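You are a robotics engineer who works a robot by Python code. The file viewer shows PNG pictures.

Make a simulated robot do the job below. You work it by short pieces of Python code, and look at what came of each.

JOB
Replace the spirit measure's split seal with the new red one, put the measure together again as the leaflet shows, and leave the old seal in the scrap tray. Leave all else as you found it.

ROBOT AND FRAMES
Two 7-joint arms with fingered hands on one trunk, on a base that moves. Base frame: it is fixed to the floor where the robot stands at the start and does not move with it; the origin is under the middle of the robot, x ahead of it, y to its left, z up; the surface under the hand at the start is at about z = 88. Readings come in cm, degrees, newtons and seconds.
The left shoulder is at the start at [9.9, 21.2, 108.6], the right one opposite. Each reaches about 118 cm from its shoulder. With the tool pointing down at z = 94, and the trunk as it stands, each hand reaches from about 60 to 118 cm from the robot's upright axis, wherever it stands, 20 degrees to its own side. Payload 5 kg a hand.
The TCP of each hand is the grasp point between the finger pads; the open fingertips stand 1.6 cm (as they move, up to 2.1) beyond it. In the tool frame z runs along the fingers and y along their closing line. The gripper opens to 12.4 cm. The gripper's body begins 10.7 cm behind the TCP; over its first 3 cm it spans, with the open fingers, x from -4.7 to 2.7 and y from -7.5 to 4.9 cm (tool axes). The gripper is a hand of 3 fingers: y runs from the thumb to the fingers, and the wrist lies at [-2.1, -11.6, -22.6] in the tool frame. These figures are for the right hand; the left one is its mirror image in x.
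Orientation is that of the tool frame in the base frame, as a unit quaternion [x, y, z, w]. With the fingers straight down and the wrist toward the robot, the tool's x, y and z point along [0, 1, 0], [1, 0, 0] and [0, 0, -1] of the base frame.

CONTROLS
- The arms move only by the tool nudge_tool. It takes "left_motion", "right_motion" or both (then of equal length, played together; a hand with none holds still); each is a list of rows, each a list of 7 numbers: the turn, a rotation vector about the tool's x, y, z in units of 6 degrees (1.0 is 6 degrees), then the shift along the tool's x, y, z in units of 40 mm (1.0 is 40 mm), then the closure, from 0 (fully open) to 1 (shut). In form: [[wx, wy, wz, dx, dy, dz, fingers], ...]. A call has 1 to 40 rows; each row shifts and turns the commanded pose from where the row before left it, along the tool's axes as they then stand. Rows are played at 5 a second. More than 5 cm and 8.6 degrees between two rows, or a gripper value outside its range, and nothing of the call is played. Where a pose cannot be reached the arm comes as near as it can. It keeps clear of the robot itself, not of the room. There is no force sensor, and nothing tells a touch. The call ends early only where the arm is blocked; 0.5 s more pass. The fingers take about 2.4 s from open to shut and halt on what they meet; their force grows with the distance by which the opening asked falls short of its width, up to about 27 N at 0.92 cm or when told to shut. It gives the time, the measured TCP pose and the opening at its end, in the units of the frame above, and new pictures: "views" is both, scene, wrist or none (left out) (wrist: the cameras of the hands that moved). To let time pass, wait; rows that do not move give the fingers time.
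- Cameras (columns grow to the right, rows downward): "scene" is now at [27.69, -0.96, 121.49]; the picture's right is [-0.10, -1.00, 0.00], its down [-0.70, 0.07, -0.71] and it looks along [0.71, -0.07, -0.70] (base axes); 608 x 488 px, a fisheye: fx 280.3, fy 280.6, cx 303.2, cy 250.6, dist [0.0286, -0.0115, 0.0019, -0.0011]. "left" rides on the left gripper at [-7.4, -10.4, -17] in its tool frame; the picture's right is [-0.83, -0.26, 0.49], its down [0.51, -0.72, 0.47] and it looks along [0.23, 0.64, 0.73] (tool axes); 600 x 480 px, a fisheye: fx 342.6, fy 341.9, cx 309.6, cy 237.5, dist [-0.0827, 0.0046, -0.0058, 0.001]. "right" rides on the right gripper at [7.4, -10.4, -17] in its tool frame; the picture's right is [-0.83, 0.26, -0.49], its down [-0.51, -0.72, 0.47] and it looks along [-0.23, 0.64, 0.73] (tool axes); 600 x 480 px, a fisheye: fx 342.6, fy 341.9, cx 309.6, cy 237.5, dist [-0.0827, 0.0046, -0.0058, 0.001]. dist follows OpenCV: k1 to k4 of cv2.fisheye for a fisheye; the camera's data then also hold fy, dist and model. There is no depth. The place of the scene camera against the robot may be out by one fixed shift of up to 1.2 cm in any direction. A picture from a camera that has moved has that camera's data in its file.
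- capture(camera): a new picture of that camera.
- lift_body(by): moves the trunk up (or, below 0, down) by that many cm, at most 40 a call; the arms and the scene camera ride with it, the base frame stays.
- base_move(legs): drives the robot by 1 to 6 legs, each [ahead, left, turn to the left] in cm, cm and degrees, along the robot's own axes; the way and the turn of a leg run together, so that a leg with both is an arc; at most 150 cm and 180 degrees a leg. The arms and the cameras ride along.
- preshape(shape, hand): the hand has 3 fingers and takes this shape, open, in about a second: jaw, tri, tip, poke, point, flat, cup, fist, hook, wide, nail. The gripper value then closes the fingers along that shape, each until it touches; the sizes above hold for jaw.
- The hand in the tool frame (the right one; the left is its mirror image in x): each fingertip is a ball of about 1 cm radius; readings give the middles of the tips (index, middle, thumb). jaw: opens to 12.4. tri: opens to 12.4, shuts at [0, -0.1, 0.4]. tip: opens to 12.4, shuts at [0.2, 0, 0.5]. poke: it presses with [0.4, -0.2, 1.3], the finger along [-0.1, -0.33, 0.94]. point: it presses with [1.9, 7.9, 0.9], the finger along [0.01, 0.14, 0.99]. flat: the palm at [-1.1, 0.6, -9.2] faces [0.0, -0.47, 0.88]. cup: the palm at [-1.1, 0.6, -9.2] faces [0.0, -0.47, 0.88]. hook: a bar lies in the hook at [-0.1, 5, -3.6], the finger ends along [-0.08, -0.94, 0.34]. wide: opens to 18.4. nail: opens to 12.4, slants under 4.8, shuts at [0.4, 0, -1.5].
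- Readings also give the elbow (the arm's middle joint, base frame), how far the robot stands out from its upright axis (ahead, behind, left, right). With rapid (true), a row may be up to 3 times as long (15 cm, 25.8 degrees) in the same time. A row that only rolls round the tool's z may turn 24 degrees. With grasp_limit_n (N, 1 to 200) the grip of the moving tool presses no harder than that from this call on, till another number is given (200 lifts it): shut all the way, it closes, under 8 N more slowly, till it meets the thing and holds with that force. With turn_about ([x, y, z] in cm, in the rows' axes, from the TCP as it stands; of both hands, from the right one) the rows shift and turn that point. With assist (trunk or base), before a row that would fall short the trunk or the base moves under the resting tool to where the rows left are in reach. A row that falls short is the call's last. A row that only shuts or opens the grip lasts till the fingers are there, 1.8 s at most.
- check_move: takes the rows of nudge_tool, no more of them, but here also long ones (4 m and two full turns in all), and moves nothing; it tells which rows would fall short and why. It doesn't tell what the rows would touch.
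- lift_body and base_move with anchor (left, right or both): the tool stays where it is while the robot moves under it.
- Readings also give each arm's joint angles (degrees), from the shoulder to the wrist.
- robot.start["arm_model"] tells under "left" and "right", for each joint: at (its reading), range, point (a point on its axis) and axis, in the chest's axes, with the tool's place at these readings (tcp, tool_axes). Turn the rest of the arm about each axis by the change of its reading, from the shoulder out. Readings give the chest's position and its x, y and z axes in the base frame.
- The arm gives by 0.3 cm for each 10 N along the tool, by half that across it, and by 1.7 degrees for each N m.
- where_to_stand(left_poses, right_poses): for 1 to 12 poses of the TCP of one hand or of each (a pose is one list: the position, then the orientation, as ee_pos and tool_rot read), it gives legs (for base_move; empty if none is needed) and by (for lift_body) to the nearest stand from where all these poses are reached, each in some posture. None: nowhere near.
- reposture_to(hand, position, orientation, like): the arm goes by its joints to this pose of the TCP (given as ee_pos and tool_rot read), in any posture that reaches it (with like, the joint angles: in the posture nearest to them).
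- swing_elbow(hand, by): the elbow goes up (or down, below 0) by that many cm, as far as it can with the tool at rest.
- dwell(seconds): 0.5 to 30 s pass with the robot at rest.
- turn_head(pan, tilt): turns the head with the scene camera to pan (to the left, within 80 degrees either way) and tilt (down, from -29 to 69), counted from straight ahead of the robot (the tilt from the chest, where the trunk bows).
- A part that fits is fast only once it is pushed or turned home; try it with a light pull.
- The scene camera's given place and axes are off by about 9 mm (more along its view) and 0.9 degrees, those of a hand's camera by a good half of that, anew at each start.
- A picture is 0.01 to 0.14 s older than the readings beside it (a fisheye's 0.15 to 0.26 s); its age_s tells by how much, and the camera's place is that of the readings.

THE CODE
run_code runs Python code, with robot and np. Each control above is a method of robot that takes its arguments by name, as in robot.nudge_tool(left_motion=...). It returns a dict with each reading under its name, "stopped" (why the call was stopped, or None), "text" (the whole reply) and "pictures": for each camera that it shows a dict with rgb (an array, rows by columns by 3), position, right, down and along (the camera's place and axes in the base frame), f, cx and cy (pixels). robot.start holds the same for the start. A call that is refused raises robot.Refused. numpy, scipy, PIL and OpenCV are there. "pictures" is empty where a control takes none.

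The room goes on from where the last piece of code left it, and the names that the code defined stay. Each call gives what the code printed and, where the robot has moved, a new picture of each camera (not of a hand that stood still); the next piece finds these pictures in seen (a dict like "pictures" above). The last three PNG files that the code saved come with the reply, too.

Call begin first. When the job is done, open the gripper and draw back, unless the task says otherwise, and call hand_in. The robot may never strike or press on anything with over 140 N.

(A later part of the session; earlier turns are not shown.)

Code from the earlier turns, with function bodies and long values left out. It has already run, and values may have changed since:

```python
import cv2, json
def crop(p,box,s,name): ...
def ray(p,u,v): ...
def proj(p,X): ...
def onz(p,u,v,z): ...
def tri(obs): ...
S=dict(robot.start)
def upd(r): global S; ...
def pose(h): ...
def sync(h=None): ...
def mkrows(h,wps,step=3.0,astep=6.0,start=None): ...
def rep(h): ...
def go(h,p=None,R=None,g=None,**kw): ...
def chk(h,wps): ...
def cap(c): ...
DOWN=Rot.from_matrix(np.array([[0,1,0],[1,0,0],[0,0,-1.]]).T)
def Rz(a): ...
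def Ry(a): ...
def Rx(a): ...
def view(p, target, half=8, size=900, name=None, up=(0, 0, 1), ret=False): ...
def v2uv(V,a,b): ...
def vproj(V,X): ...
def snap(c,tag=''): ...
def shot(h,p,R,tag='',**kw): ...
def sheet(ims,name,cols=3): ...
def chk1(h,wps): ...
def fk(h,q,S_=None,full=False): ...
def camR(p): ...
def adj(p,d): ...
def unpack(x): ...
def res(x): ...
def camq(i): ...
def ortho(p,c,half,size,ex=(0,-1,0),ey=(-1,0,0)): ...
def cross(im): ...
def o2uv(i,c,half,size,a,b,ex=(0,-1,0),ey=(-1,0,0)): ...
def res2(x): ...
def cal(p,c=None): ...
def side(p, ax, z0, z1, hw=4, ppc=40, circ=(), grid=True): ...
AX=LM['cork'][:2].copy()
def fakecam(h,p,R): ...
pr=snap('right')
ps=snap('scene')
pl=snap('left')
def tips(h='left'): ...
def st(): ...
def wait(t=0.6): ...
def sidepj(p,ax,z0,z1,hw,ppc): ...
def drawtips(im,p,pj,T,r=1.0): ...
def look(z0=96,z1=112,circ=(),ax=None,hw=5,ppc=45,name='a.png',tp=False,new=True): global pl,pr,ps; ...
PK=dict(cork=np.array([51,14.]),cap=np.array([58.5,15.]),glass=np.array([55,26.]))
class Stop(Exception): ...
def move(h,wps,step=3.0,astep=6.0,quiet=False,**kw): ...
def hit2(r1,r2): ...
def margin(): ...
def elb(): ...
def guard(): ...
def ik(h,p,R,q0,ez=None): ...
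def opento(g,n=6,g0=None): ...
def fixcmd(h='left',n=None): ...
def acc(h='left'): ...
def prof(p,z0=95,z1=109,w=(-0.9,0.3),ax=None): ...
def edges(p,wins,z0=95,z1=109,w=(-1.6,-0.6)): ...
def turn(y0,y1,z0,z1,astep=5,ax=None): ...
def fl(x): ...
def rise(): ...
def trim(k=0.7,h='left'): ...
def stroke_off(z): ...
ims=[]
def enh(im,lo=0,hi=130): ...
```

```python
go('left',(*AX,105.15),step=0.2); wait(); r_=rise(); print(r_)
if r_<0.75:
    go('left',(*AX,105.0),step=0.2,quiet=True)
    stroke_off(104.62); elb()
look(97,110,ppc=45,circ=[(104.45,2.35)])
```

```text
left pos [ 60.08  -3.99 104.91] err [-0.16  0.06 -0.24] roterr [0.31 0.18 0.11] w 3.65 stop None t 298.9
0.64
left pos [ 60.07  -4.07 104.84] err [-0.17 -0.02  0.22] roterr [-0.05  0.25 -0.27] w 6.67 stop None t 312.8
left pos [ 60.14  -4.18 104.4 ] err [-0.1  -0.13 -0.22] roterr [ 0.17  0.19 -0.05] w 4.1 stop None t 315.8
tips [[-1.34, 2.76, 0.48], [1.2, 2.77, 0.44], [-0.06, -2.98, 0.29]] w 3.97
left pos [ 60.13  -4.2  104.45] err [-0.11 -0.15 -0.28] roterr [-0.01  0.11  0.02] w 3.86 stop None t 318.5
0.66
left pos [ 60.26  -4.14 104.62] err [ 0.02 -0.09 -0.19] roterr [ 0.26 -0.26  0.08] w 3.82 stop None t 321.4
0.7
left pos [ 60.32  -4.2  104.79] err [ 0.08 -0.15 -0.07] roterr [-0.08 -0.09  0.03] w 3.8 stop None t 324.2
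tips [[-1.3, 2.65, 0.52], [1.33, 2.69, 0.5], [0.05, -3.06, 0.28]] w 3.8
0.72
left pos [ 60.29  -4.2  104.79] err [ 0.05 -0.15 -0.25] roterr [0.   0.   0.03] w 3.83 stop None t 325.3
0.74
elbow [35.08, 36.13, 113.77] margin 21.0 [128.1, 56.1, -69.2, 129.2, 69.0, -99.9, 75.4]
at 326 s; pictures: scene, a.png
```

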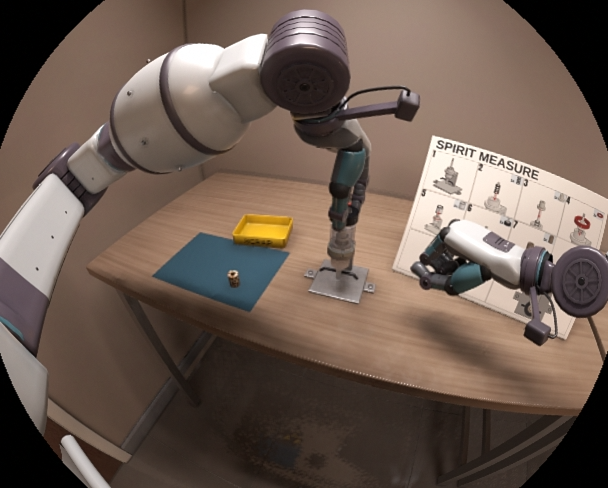

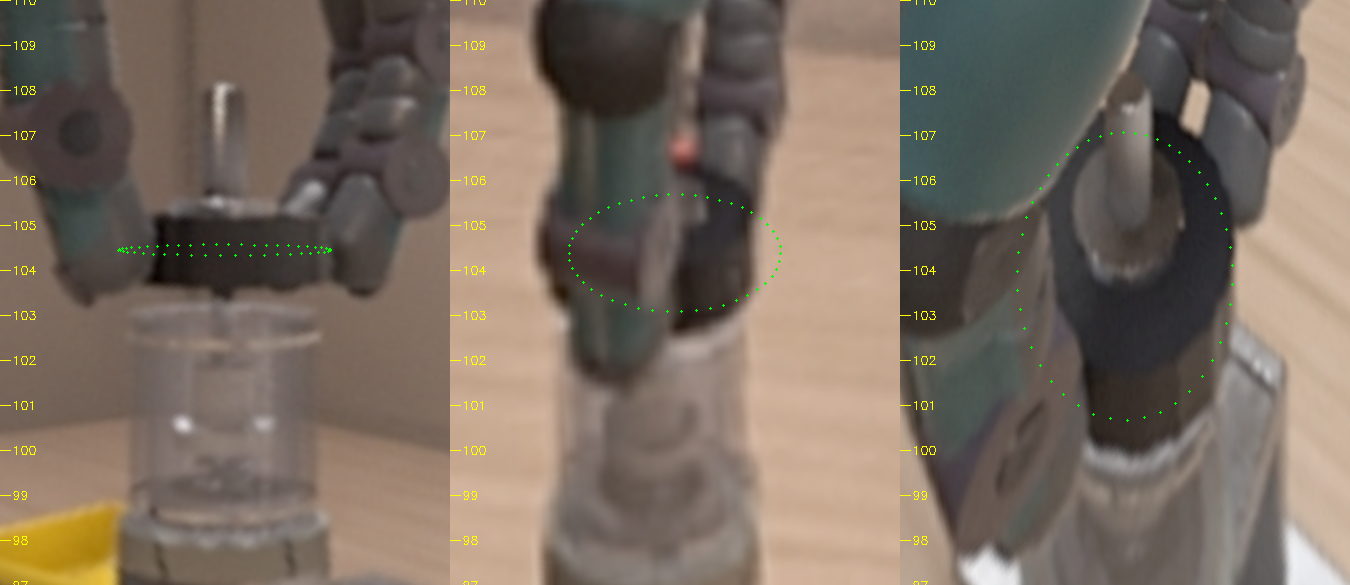

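```python
W2=[(103.3,104.6),(96.6,97.4)]
TOT=1250
for k in range(3):
    exp=TOT/360*0.208
    stroke_off(104.02+exp); TOT+=130
    r_=rise(); print('TOT',TOT,'rise',r_,'exp',TOT/360*0.208)
    if r_>TOT/360*0.208+0.13: break
look(97,110,ppc=45,circ=[(104.45,2.35)])
```

```text
left pos [ 60.34  -4.12 104.77] err [ 0.1  -0.07  0.03] roterr [ 0.08 -0.14 -0.16] w 6.63 stop None t 333.3
left pos [ 60.22  -4.05 104.81] err [-0.02 -0.    0.07] roterr [0.14 0.08 0.2 ] w 3.89 stop None t 336.2
tips [[-1.3, 2.95, 0.56], [1.29, 2.89, 0.48], [-0.05, -3.0, 0.22]] w 3.89
left pos [ 60.28  -4.16 104.75] err [ 0.04 -0.11 -0.1 ] roterr [-0.23 -0.02  0.26] w 4.0 stop None t 339.1
0.74
left pos [ 60.28  -4.09 104.93] err [ 0.04 -0.04 -0.  ] roterr [0.36 0.31 0.23] w 3.81 stop None t 341.8
0.76
left pos [ 60.12  -4.09 105.1 ] err [-0.12 -0.04  0.12] roterr [-0.08 -0.09  0.03] w 3.8 stop None t 344.6
tips [[-1.21, 2.77, 0.56], [1.32, 2.83, 0.51], [-0.03, -3.16, 0.3]] w 3.8
0.8
left pos [ 60.1   -4.08 105.12] err [-0.14 -0.03 -0.04] roterr [0.16 0.01 0.11] w 3.78 stop None t 345.8
0.8
TOT 1380 rise 0.8 exp 0.7973333333333333
left pos [ 60.2   -4.13 104.77] err [-0.04 -0.08 -0.05] roterr [ 0.14  0.08 -0.05] w 6.59 stop None t 354.0
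left pos [ 60.2   -4.12 104.8 ] err [-0.04 -0.07 -0.02] roterr [ 0.11 -0.03 -0.05] w 4.06 stop None t 356.6
tips [[-1.22, 2.83, 0.58], [1.2, 2.74, 0.48], [0.01, -3.15, 0.36]] w 3.77
left pos [ 60.28  -4.15 104.82] err [ 0.04 -0.1  -0.11] roterr [0.1  0.24 0.15] w 3.78 stop None t 359.4
0.82
left pos [ 60.22  -4.07 105.02] err [-0.02 -0.02  0.01] roterr [-0.   -0.26  0.23] w 3.76 stop None t 362.3
0.94
left pos [ 60.29  -4.02 105.17] err [0.05 0.03 0.11] roterr [-0.16 -0.01  0.03] w 3.85 stop None t 365.1
tips [[-1.22, 2.83, 0.58], [1.31, 2.7, 0.48], [0.02, -3.12, 0.25]] w 3.85
1.12
left pos [ 60.24  -4.07 105.29] err [ 0.   -0.02  0.05] roterr [-0.08 -0.09 -0.13] w 3.85 stop None t 366.2
1.22
TOT 1510 rise 1.24 exp 0.8724444444444445
at 367 s; pictures: scene, left, a.png
```

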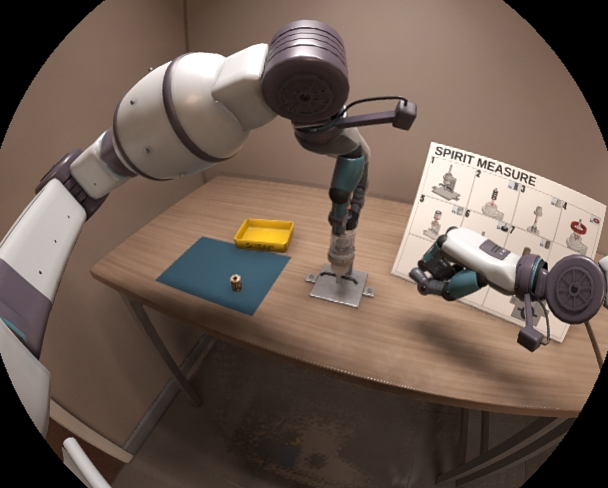

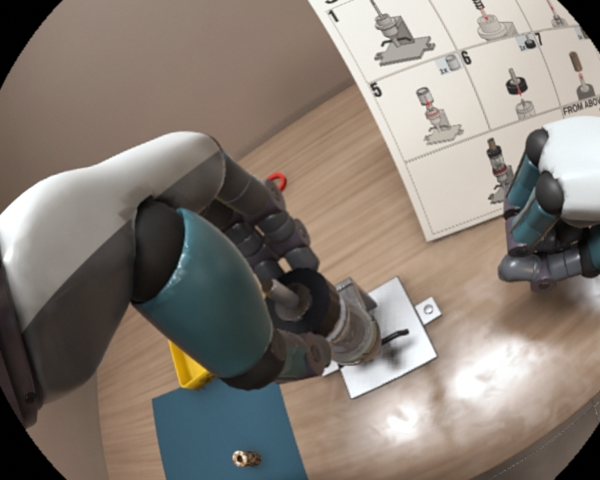

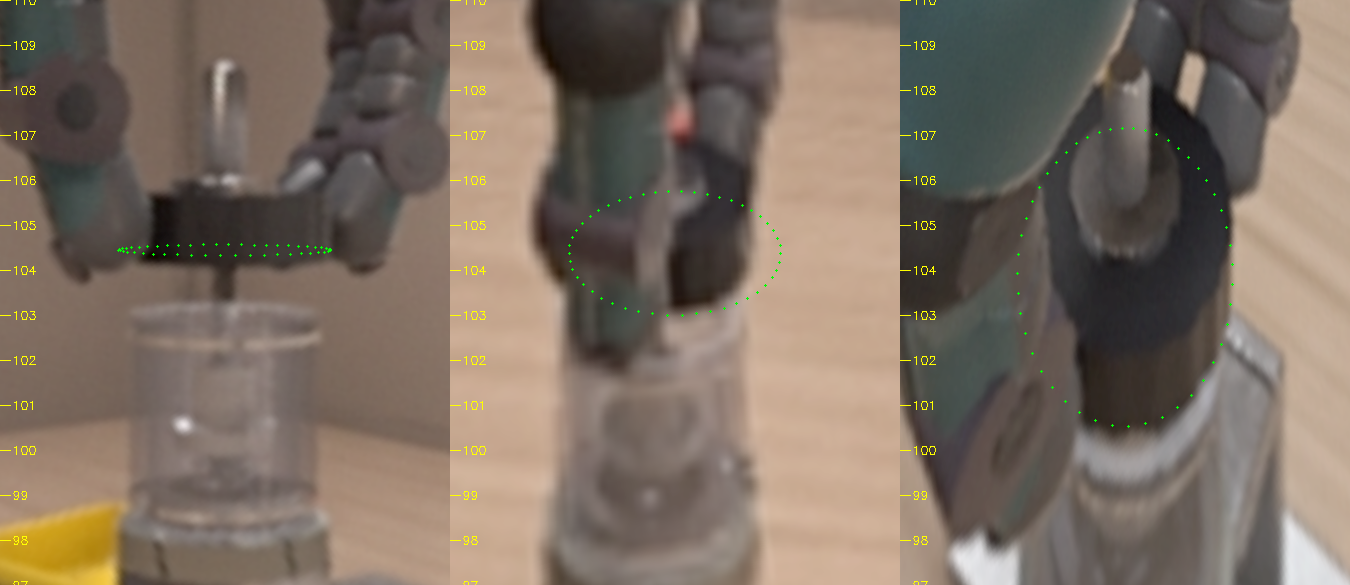

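```python
go('left',(*AX,107.2),step=0.3); wait(); st()
look(98,112,ppc=50,hw=4.5,name='b.png')
CAPREF=dict(p=pose('left'),l=pl,r=pr,s=ps)
go('left',(*AX,109),step=0.6); turn(8,-82,109,109,7,AX); wait(); st(); elb()
look(98,112,ppc=50,hw=4.5)
```

```text
left pos [ 60.3   -3.97 107.13] err [ 0.06  0.08 -0.07] roterr [-0.08 -0.09 -0.13] w 3.85 stop None t 368.5
tips [[-1.22, 2.83, 0.58], [1.31, 2.7, 0.48], [0.02, -3.12, 0.25]] w 3.85
left pos [ 60.28  -4.15 108.9 ] err [ 0.04 -0.1  -0.1 ] roterr [-0.08 -0.09 -0.13] w 3.82 stop None t 370.1
left pos [ 60.33  -3.99 109.21] err [0.09 0.06 0.21] roterr [ 0.12 -0.11 -0.09] w 3.82 stop None t 373.1
tips [[-1.35, 2.78, 0.37], [1.29, 2.7, 0.52], [0.11, -3.12, 0.3]] w 3.82
elbow [34.74, 36.65, 110.25] margin 20.4 [118.6, 56.1, -55.6, 108.5, 113.0, -85.6, -24.9]
at 374 s; pictures: scene, left, b.png, a.png
```

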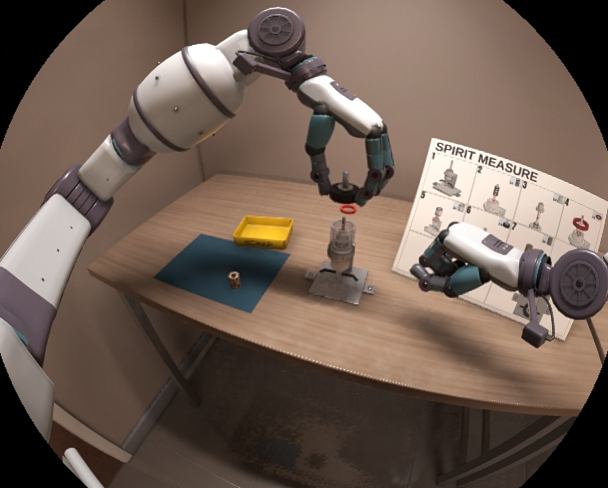

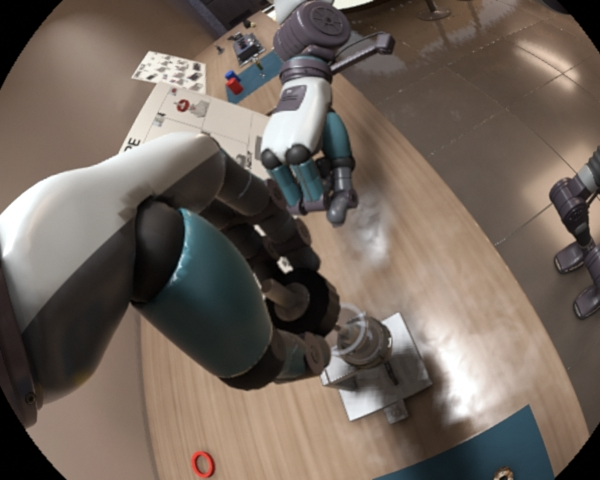

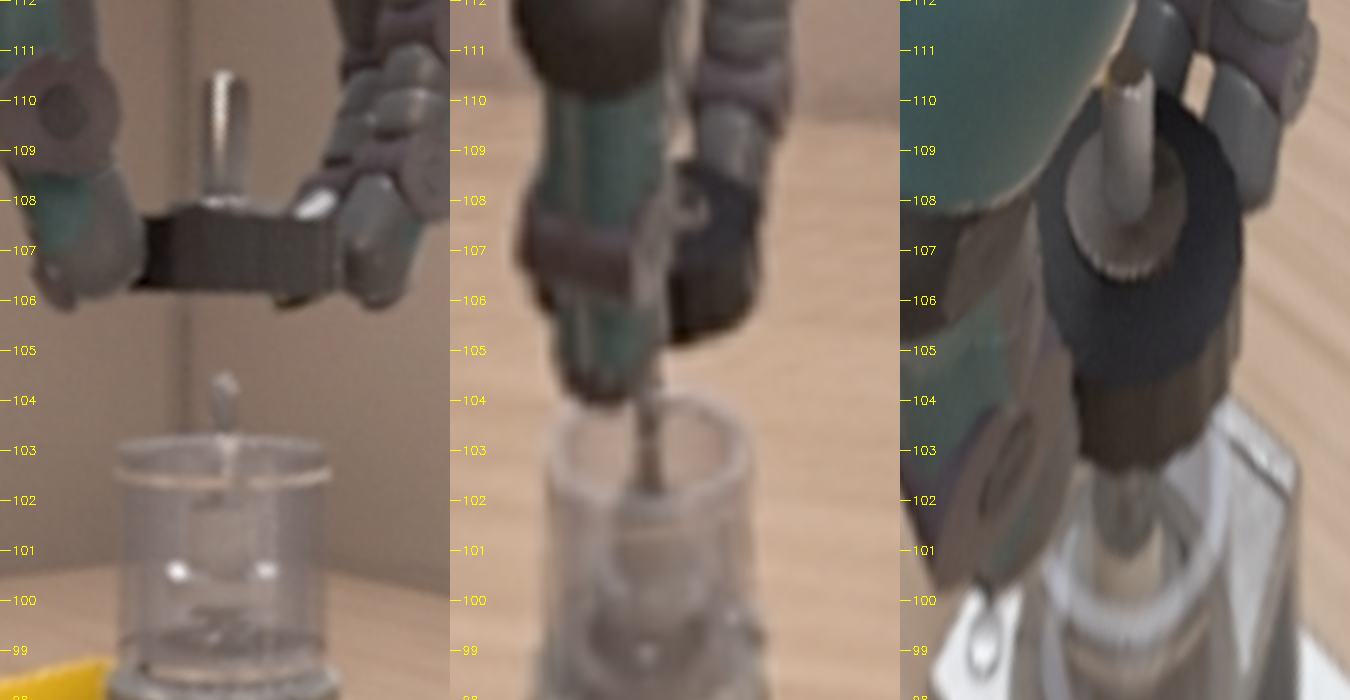

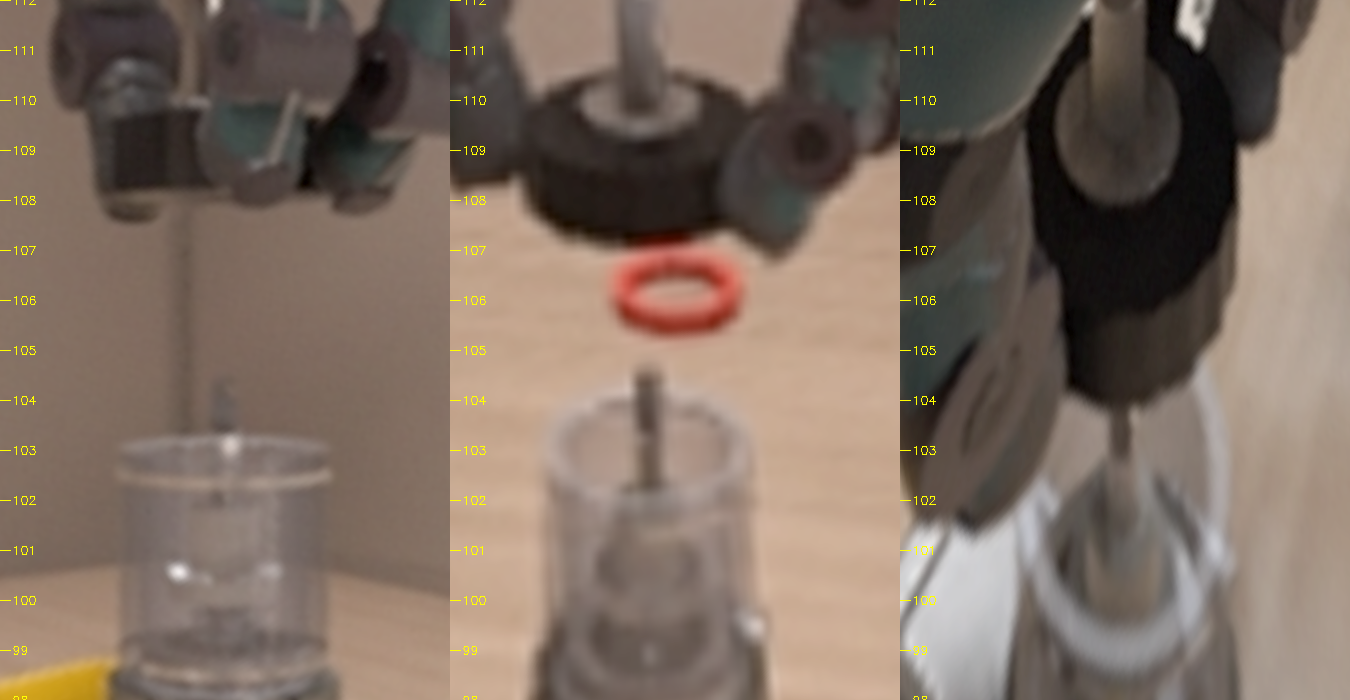

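```python
PK['cap']=np.array([58.5,16.])
move('left',[((*AX,110),None),((*PK['cap'],110),None)],step=2); elb()
go('left',(*PK['cap'],98),step=2); elb()
go('left',(*PK['cap'],91),step=1.5); wait(); trim(0.5); elb()
go('left',(*PK['cap'],89.7),step=0.4); wait(); rep('left'); st()
look(86,96,ax=PK['cap'],circ=[(88.14,2.35)],ppc=50,tp=True)
```

```text
left pos [ 58.47  15.92 109.82] err [-0.03 -0.08 -0.18] roterr [0.23 0.02 0.15] w 3.84 stop None t 376.7
elbow [24.03, 42.64, 109.99] margin 12.8 [113.3, 70.9, -48.3, 100.4, 120.5, -95.6, -43.6]
left pos [58.61 16.12 97.88] err [ 0.11  0.12 -0.12] roterr [0.23 0.02 0.15] w 3.84 stop None t 378.3
elbow [20.14, 43.83, 106.91] margin 11.1 [104.5, 75.7, -52.2, 105.0, 118.5, -85.0, -50.5]
left pos [58.55 16.19 91.04] err [0.05 0.19 0.04] roterr [0.23 0.02 0.15] w 3.84 stop None t 379.7
elbow [18.85, 44.35, 104.91] margin 10.3 [98.3, 77.4, -53.0, 106.8, 116.9, -79.2, -54.1]
left pos [58.5  16.   89.66] err [ 0.    0.   -0.04] roterr [0.23 0.02 0.15] w 3.91 stop None t 382.1
left pos [58.52 16.   89.69] err [ 0.02  0.   -0.01] roterr [0.23 0.02 0.15] w 3.91 stop None t 382.7
tips [[-1.25, 2.73, 0.4], [1.29, 2.7, 0.52], [-0.05, -3.15, 0.33]] w 3.91
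at 383 s; pictures: scene, left, a.png
```

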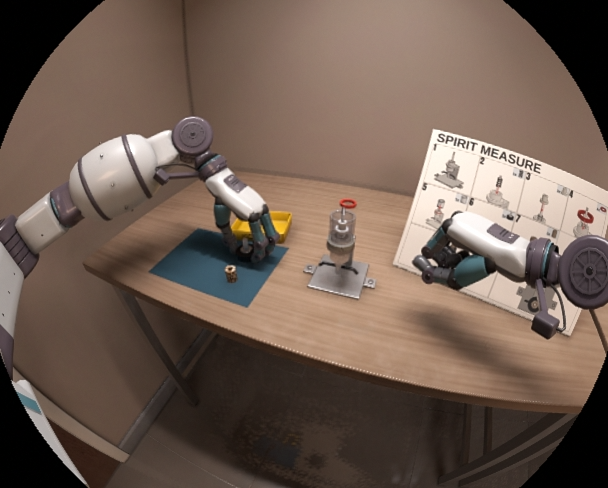

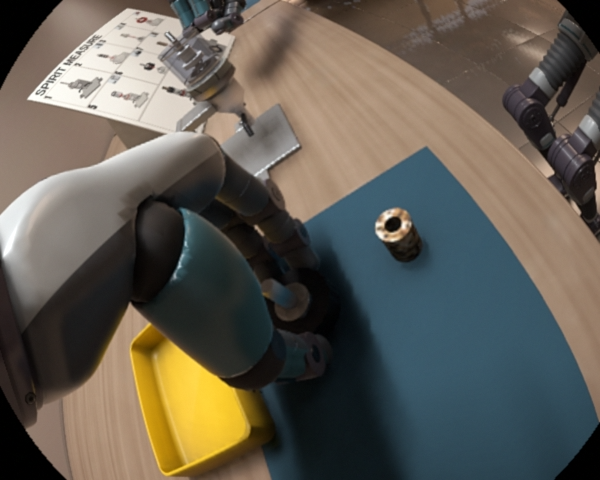

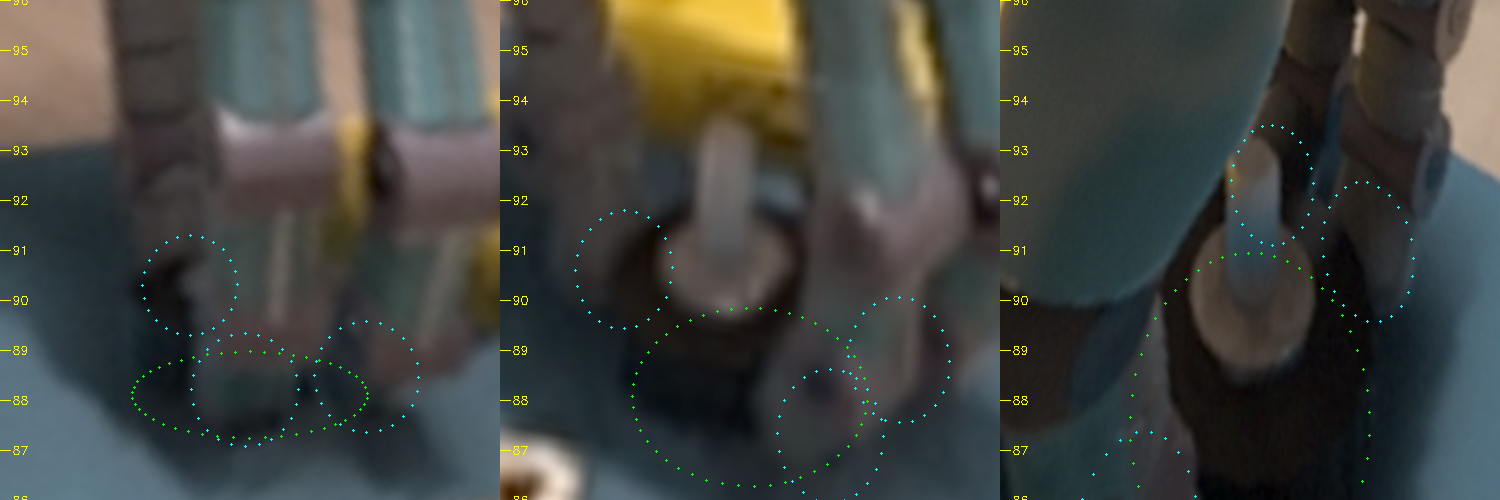

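```python
go('left',(*PK['cap'],89.4),step=0.15); wait(); rep('left'); st()
opento(0.5,8); wait(); st()
go('left',(*PK['cap'],97),step=1.2); wait()
look(86,96,ax=PK['cap'],circ=[(88.14,2.35),(89.72,2.35),(92.7,0.45)],ppc=50)
```

```text
left pos [58.43 15.96 89.66] err [-0.07 -0.04  0.26] roterr [0.34 0.02 0.15] w 3.91 stop None t 383.3
left pos [58.43 15.95 89.66] err [-0.07 -0.05  0.26] roterr [0.34 0.02 0.15] w 3.89 stop None t 383.9
tips [[-1.25, 2.73, 0.4], [1.29, 2.7, 0.52], [-0.05, -3.15, 0.33]] w 3.89
tips [[-1.32, 3.88, 0.52], [1.26, 3.91, 0.55], [0.02, -3.74, 0.25]] w 5.52
left pos [58.49 15.94 97.02] err [-0.01 -0.06  0.02] roterr [ 0.14 -0.34  0.15] w 6.31 stop None t 389.1
at 390 s; pictures: scene, left, a.png
```

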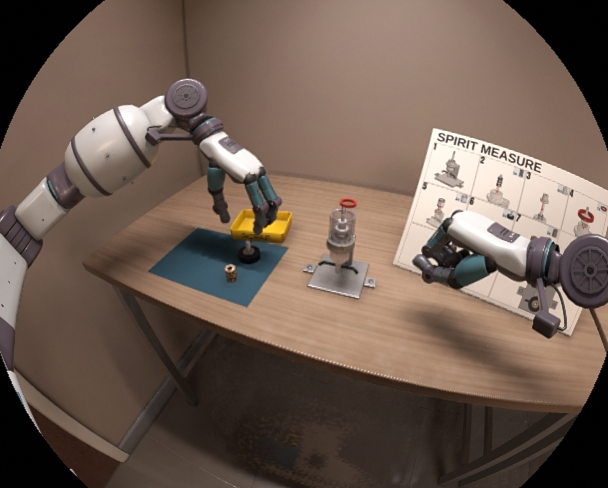

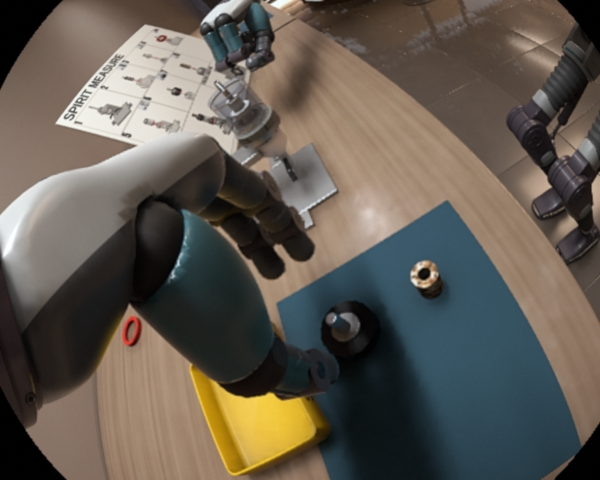

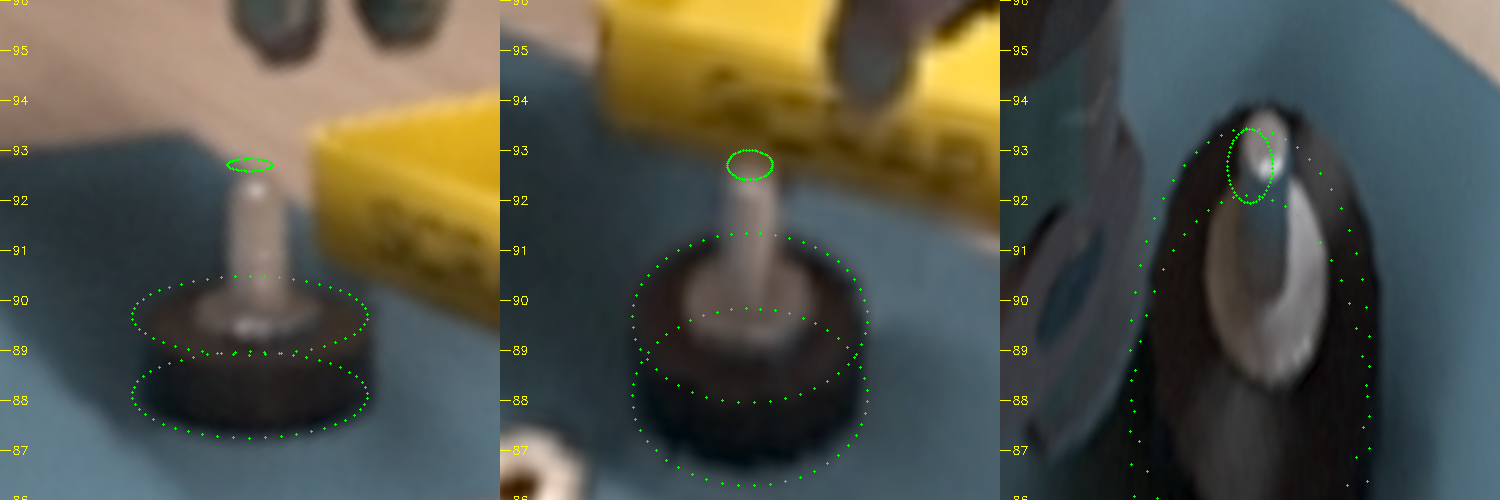

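```python
move('left',[((*PK['cap'],110),None,0.48),((*AX,110),None)],step=2.5); elb(); wait(); trim(0.5)
go('left',(*AX,101.6),step=1.2); wait(); rep('left')
look(96,108,ppc=40,name='b.png',tp=True)
go('left',None,None,0.6,quiet=True); go('left',None,None,1.0,grasp_limit_n=10); wait(0.8); st(); rep('left')
go('left',(*AX,102.1),step=0.15); wait(); st()
look(96,108,ppc=45)
```

```text
left pos [ 60.06  -3.82 110.06] err [-0.18  0.23  0.06] roterr [ 0.12 -0.11  0.26] w 6.42 stop None t 393.2
elbow [36.05, 35.83, 109.07] margin 21.4 [120.1, 54.7, -52.3, 107.5, 113.4, -88.8, -23.0]
left pos [ 60.16  -3.99 101.68] err [-0.08  0.06  0.08] roterr [ 0.13 -0.22  0.15] w 6.42 stop None t 396.2
left pos [ 60.2  -4.  101.7] err [-0.04  0.05  0.1 ] roterr [ 0.02 -0.23  0.15] w 6.42 stop None t 396.8
left pos [ 60.19  -4.02 101.72] err [-0.05  0.03  0.12] roterr [ 0.02 -0.23  0.15] w 3.45 stop None t 399.5
tips [[-1.31, 2.62, 0.5], [1.2, 2.58, 0.5], [0.0, -2.87, 0.31]] w 3.54
left pos [ 60.21  -4.01 101.69] err [-0.03  0.04  0.09] roterr [ 0.02 -0.23  0.15] w 3.54 stop None t 400.3
left pos [ 60.33  -4.1  102.17] err [ 0.09 -0.05  0.07] roterr [ 0.02 -0.34  0.15] w 3.54 stop None t 401.4
tips [[-1.31, 2.62, 0.5], [1.2, 2.58, 0.5], [0.0, -2.87, 0.31]] w 3.54
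at 402 s; pictures: scene, left, b.png, a.png
```

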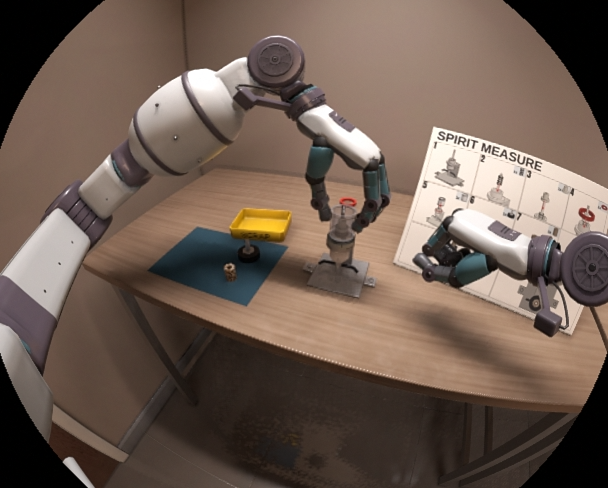

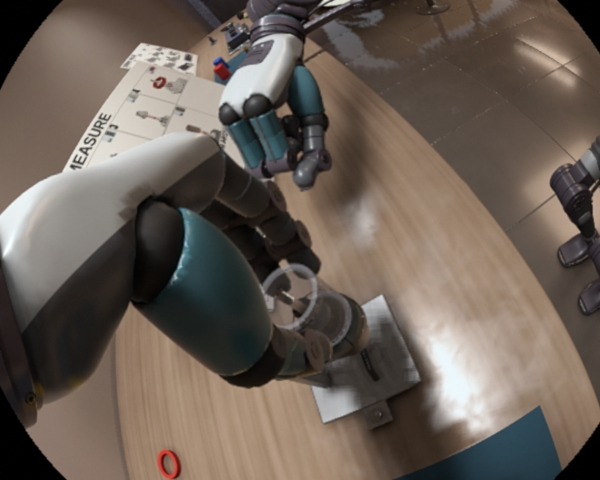

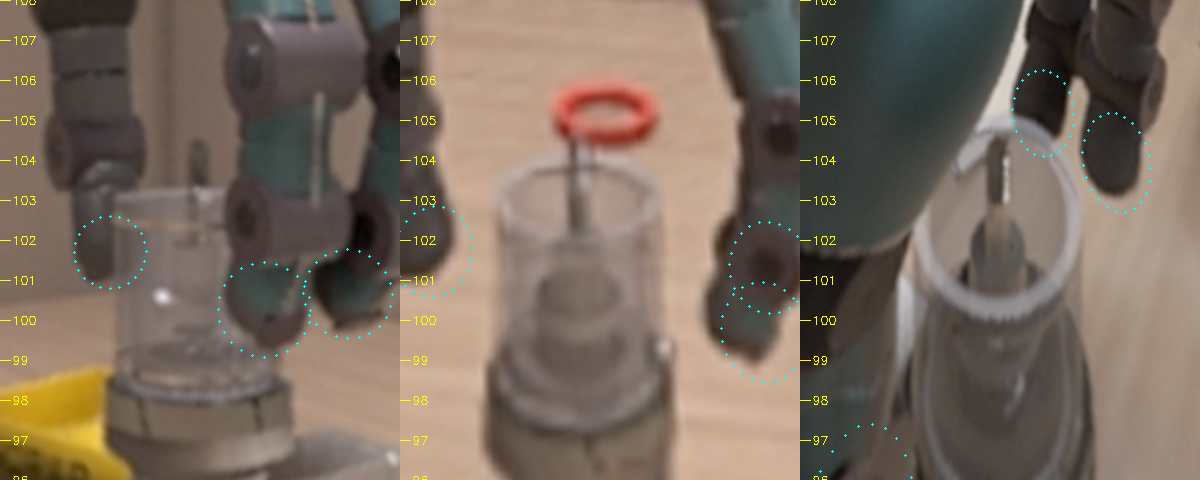

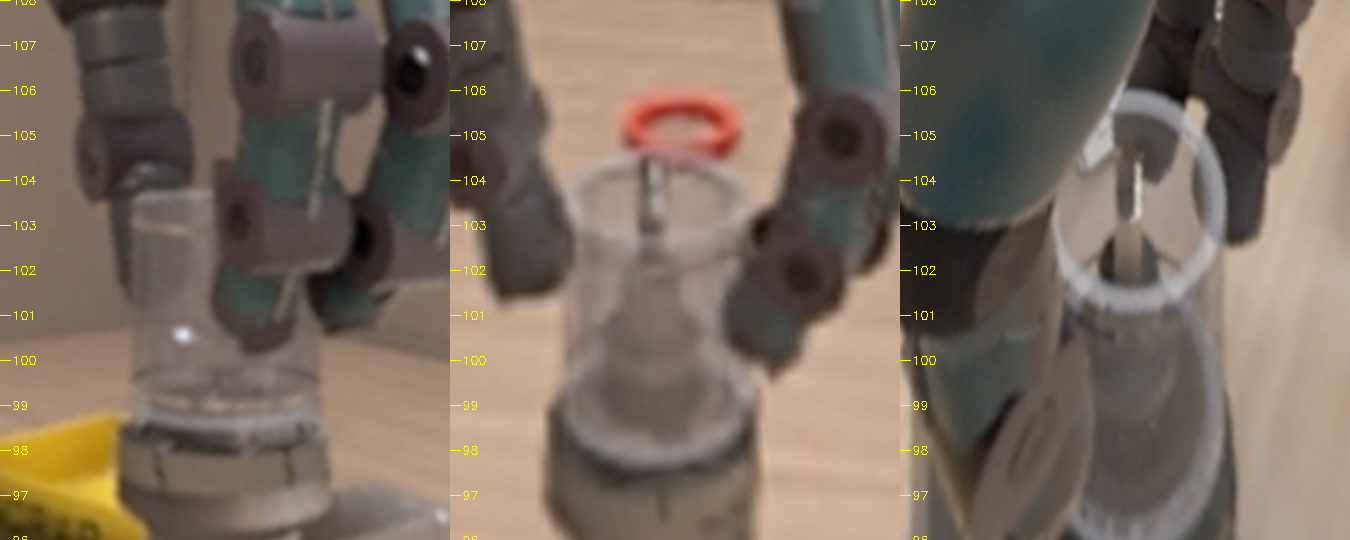

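```python
go('left',(*AX,103.5),step=0.25); go('left',(*AX,109.8),step=0.7); wait(); st()
look(95,112,ppc=50,hw=4.5)
GLREF=dict(p=pose('left'),l=pl,r=pr,s=ps)
```

```text
left pos [ 60.2   -4.17 103.42] err [-0.04 -0.12 -0.08] roterr [ 0.02 -0.23  0.15] w 3.54 stop None t 403.4
left pos [ 60.26  -4.02 109.92] err [0.02 0.03 0.12] roterr [ 0.02 -0.23  0.15] w 3.54 stop None t 405.7
tips [[-1.31, 2.62, 0.5], [1.21, 2.52, 0.37], [-0.08, -2.92, 0.51]] w 3.48
at 406 s; pictures: scene, left, a.png
```

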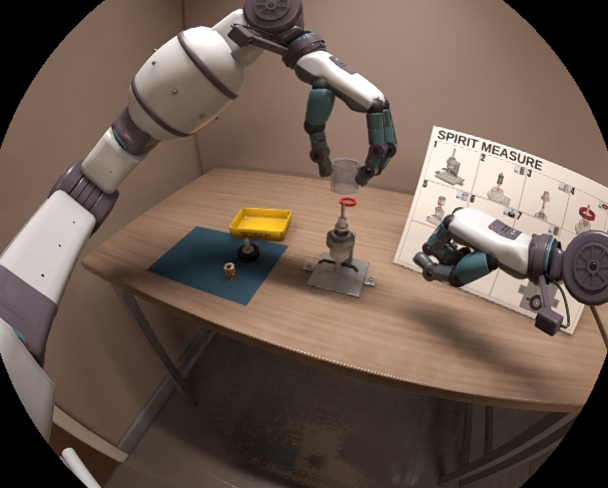

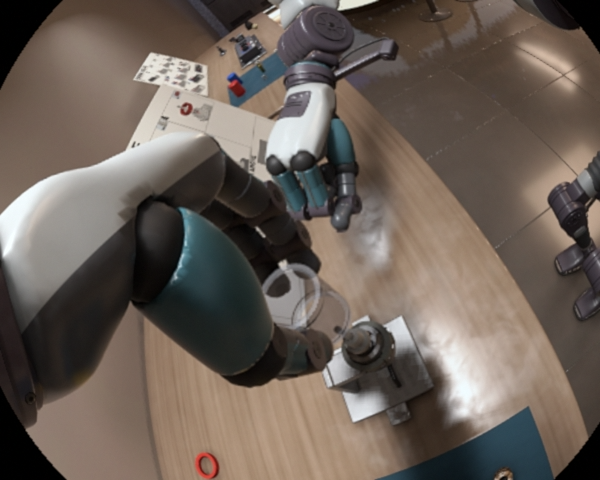

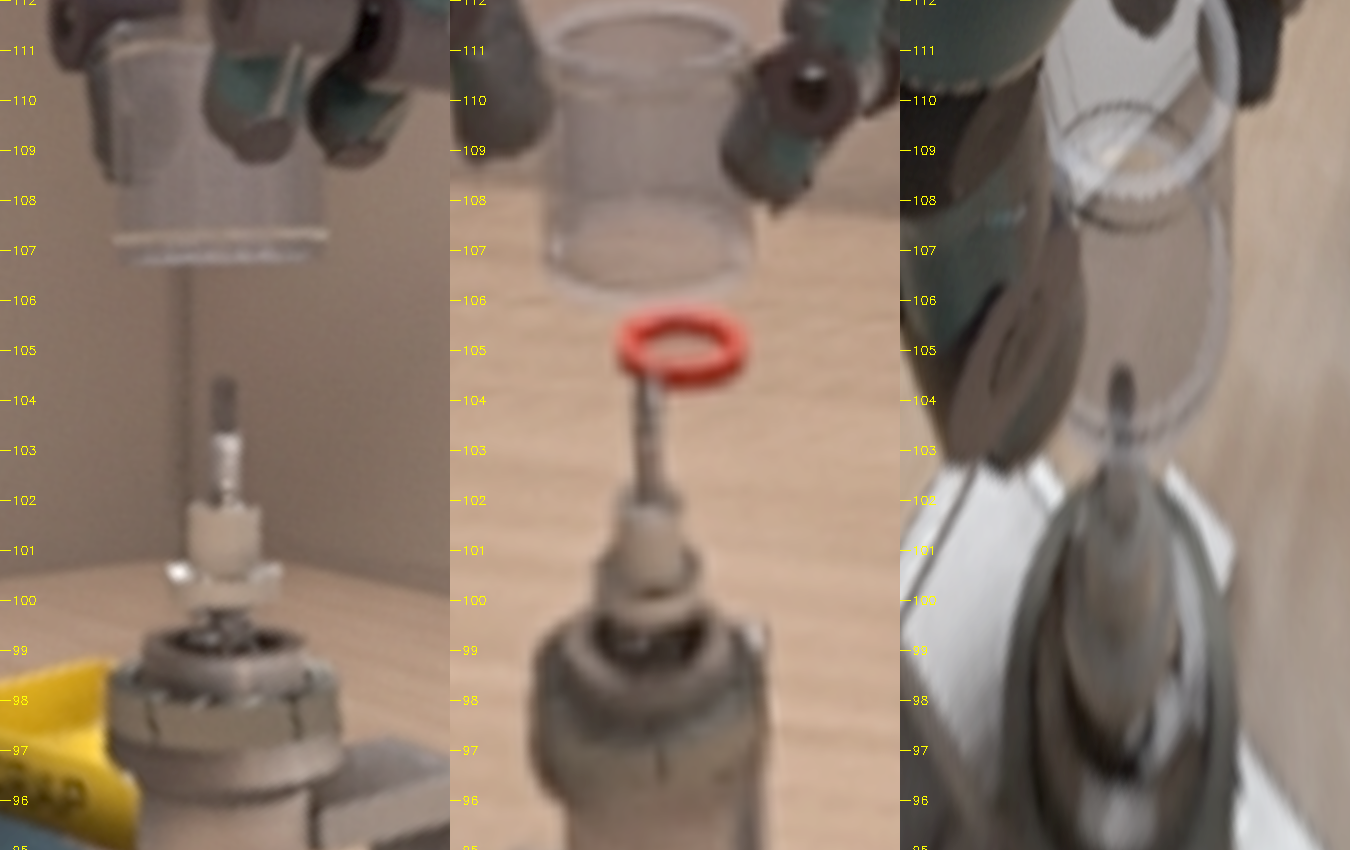

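```python
PK['glass']=np.array([53.,26.])
print(chk1('left',[((*PK['glass'],110),None),((*PK['glass'],91),None)]))
go('left',(*PK['glass'],110),step=2); elb()
go('left',(*PK['glass'],100),step=2); elb()
go('left',(*PK['glass'],92.5),step=1.5); wait(); trim(0.5); elb()
go('left',(*PK['glass'],91.2),step=0.25); wait(); rep('left'); st()
look(86,96,ax=PK['glass'],circ=[(88.14,2.1)],ppc=40,name='b.png')
```

```text
every row is in reach
left pos [ 52.96  25.76 109.97] err [-0.04 -0.24 -0.03] roterr [-0.1  -0.24  0.15] w 3.58 stop None t 409.9
elbow [16.79, 45.6, 108.71] margin 8.8 [110.2, 80.5, -42.4, 98.2, 125.7, -101.5, -51.3]
left pos [ 53.12  25.81 100.09] err [ 0.12 -0.19  0.09] roterr [ 0.02 -0.23  0.15] w 3.59 stop None t 411.3
elbow [12.35, 46.16, 108.71] margin 7.6 [99.7, 86.2, -45.6, 102.8, 125.5, -90.3, -59.7]
left pos [53.12 26.07 92.35] err [ 0.12  0.07 -0.15] roterr [-0.11 -0.12  0.15] w 3.41 stop None t 412.7
elbow [10.21, 46.45, 109.26] margin 7.0 [92.7, 89.1, -49.1, 104.9, 125.1, -81.9, -66.0]
left pos [52.82 25.77 91.38] err [-0.18 -0.23  0.18] roterr [ 0.13 -0.22  0.14] w 3.42 stop None t 415.6
left pos [52.81 25.76 91.37] err [-0.19 -0.24  0.17] roterr [ 0.02 -0.23  0.14] w 3.47 stop None t 416.2
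tips [[-1.28, 2.7, 0.52], [1.23, 2.68, 0.36], [-0.05, -2.8, 0.3]] w 3.47
at 416 s; pictures: scene, left, b.png
```

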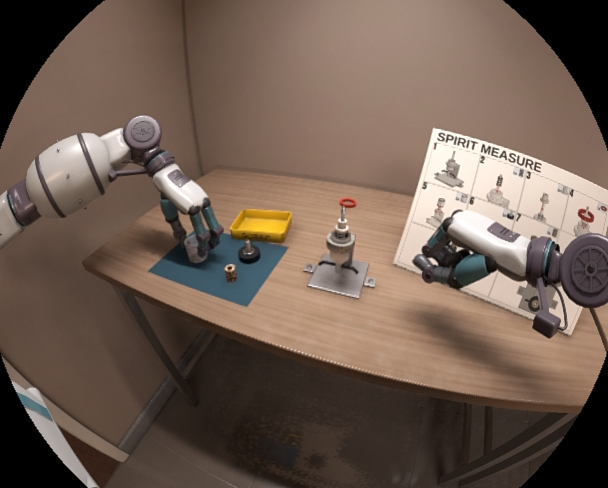

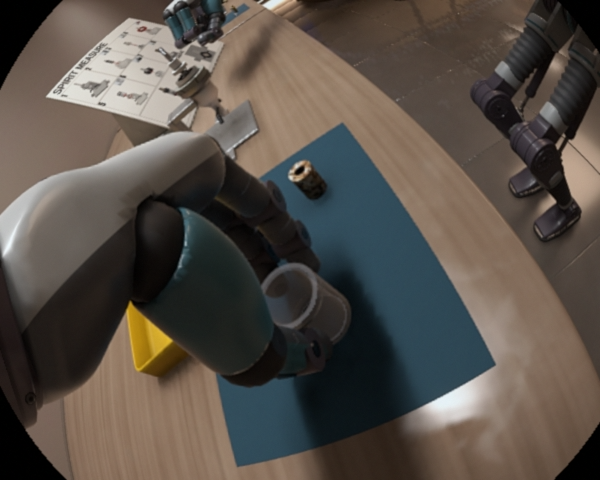

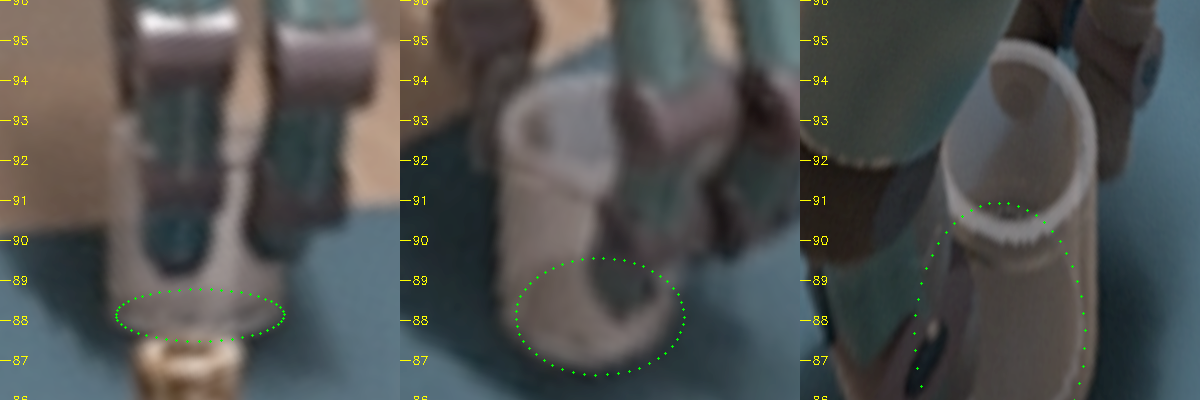

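```python
go('left',(*PK['glass'],91.1),step=0.25); wait(); rep('left')
opento(0.5,8); wait(); st()
go('left',(*PK['glass'],99),step=1.2); wait()
look(86,96,ax=PK['glass'],circ=[(88.14,2.1),(92.75,2.1)],ppc=40,name='b.png')
move('left',[((*PK['glass'],110),None,0.42),((*AX,110),None)],step=2.5); elb(); wait(); trim(0.5)
go('left',(*AX,102),step=1.2); wait(); rep('left')
look(94,106,ppc=55,tp=True,circ=[(98.4,2.35),(97.5,2.35)])
```

```text
left pos [52.94 25.79 91.28] err [-0.06 -0.21  0.18] roterr [-0.1  -0.24  0.14] w 3.47 stop None t 416.7
left pos [52.93 25.8  91.28] err [-0.07 -0.2   0.18] roterr [-0.1  -0.24  0.14] w 3.47 stop None t 417.3
tips [[-1.38, 4.04, 0.57], [1.16, 4.06, 0.47], [0.04, -4.22, 0.31]] w 6.1
left pos [52.82 25.73 99.  ] err [-0.18 -0.27  0.  ] roterr [-0.36  0.2   0.15] w 6.1 stop None t 422.8
left pos [ 60.11  -4.35 110.32] err [-0.13 -0.3   0.32] roterr [-0.24  0.1   0.15] w 6.99 stop None t 427.5
elbow [36.9, 35.19, 107.29] margin 22.2 [118.7, 52.9, -49.2, 106.9, 112.6, -90.8, -21.8]
left pos [ 60.23  -4.09 101.98] err [-0.01 -0.04 -0.02] roterr [-0.35  0.09  0.15] w 6.99 stop None t 430.6
left pos [ 60.23  -4.1  101.98] err [-0.01 -0.05 -0.02] roterr [-0.35  0.09  0.15] w 6.99 stop None t 431.2
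at 431 s; pictures: scene, left, b.png, a.png
```

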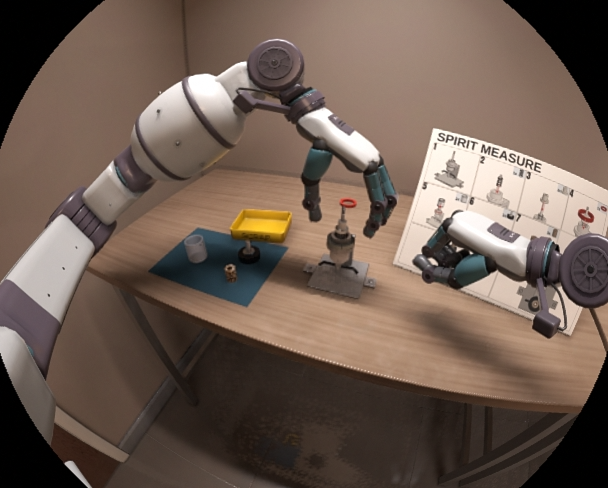

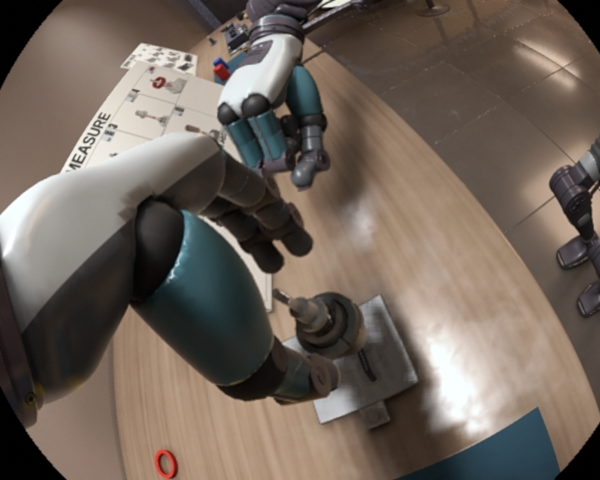

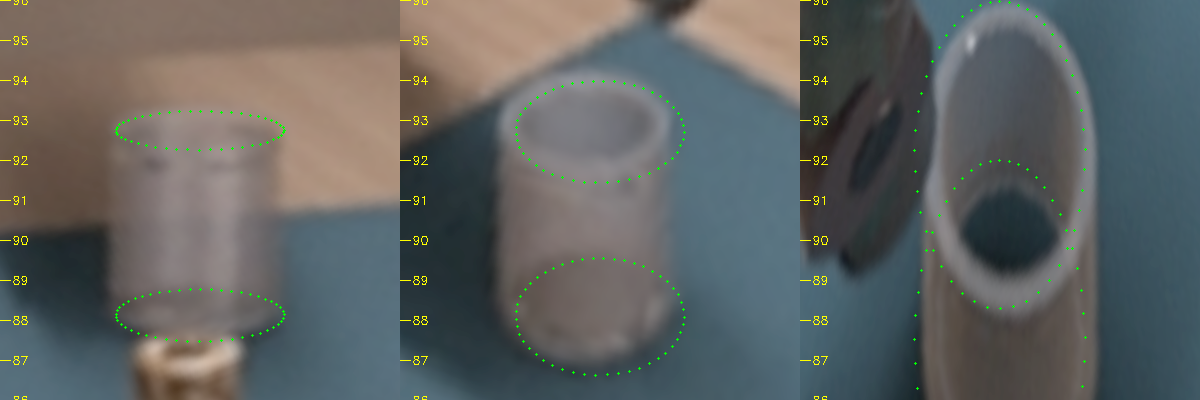

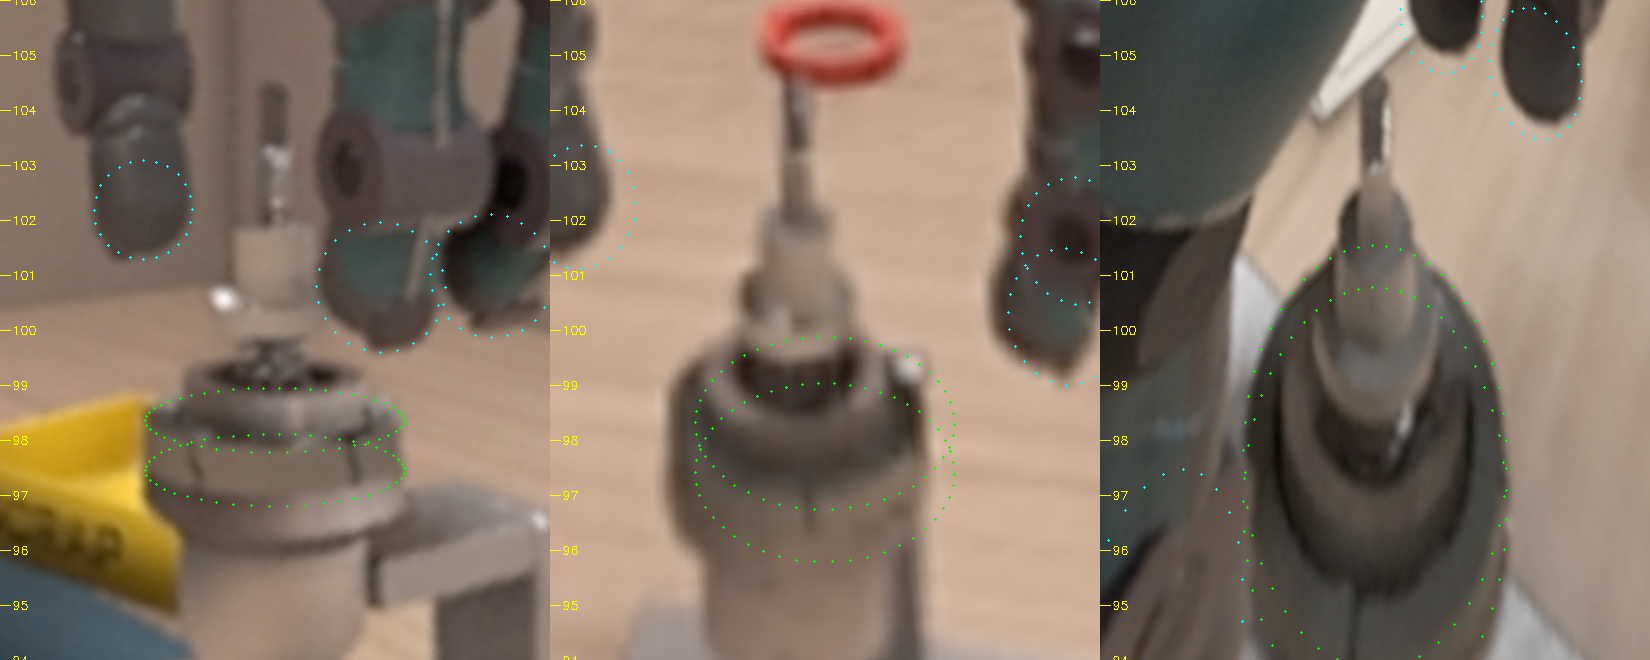

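```python
go('left',(*AX,98.68),None,0.5,step=0.7); wait(); rep('left')
go('left',None,None,0.57,quiet=True); go('left',None,None,1.0,grasp_limit_n=8); wait(0.8); st(); rep('left')
look(94,106,ppc=40,name='b.png')
go('left',(*AX,99.1),step=0.15); wait(); st()
look(94,106,ppc=50)
```

```text
left pos [60.09 -4.22 98.64] err [-0.15 -0.17 -0.04] roterr [-0.24  0.21  0.26] w 6.17 stop None t 432.6
left pos [60.08 -4.23 98.65] err [-0.16 -0.18 -0.03] roterr [-0.13  0.22  0.15] w 6.2 stop None t 433.2
left pos [60.08 -4.22 98.64] err [-0.16 -0.17 -0.04] roterr [-0.14  0.34  0.15] w 4.05 stop None t 435.6
tips [[-1.14, 2.9, 0.5], [1.17, 2.9, 0.47], [0.01, -3.11, 0.32]] w 3.94
left pos [60.08 -4.23 98.65] err [-0.16 -0.18 -0.03] roterr [-0.13  0.22  0.15] w 3.94 stop None t 436.4
left pos [60.06 -4.21 99.14] err [-0.18 -0.16  0.04] roterr [-0.24  0.21  0.15] w 3.93 stop None t 437.3
tips [[-1.14, 2.9, 0.5], [1.17, 2.9, 0.47], [0.01, -3.18, 0.39]] w 3.93
at 438 s; pictures: scene, left, b.png, a.png
```

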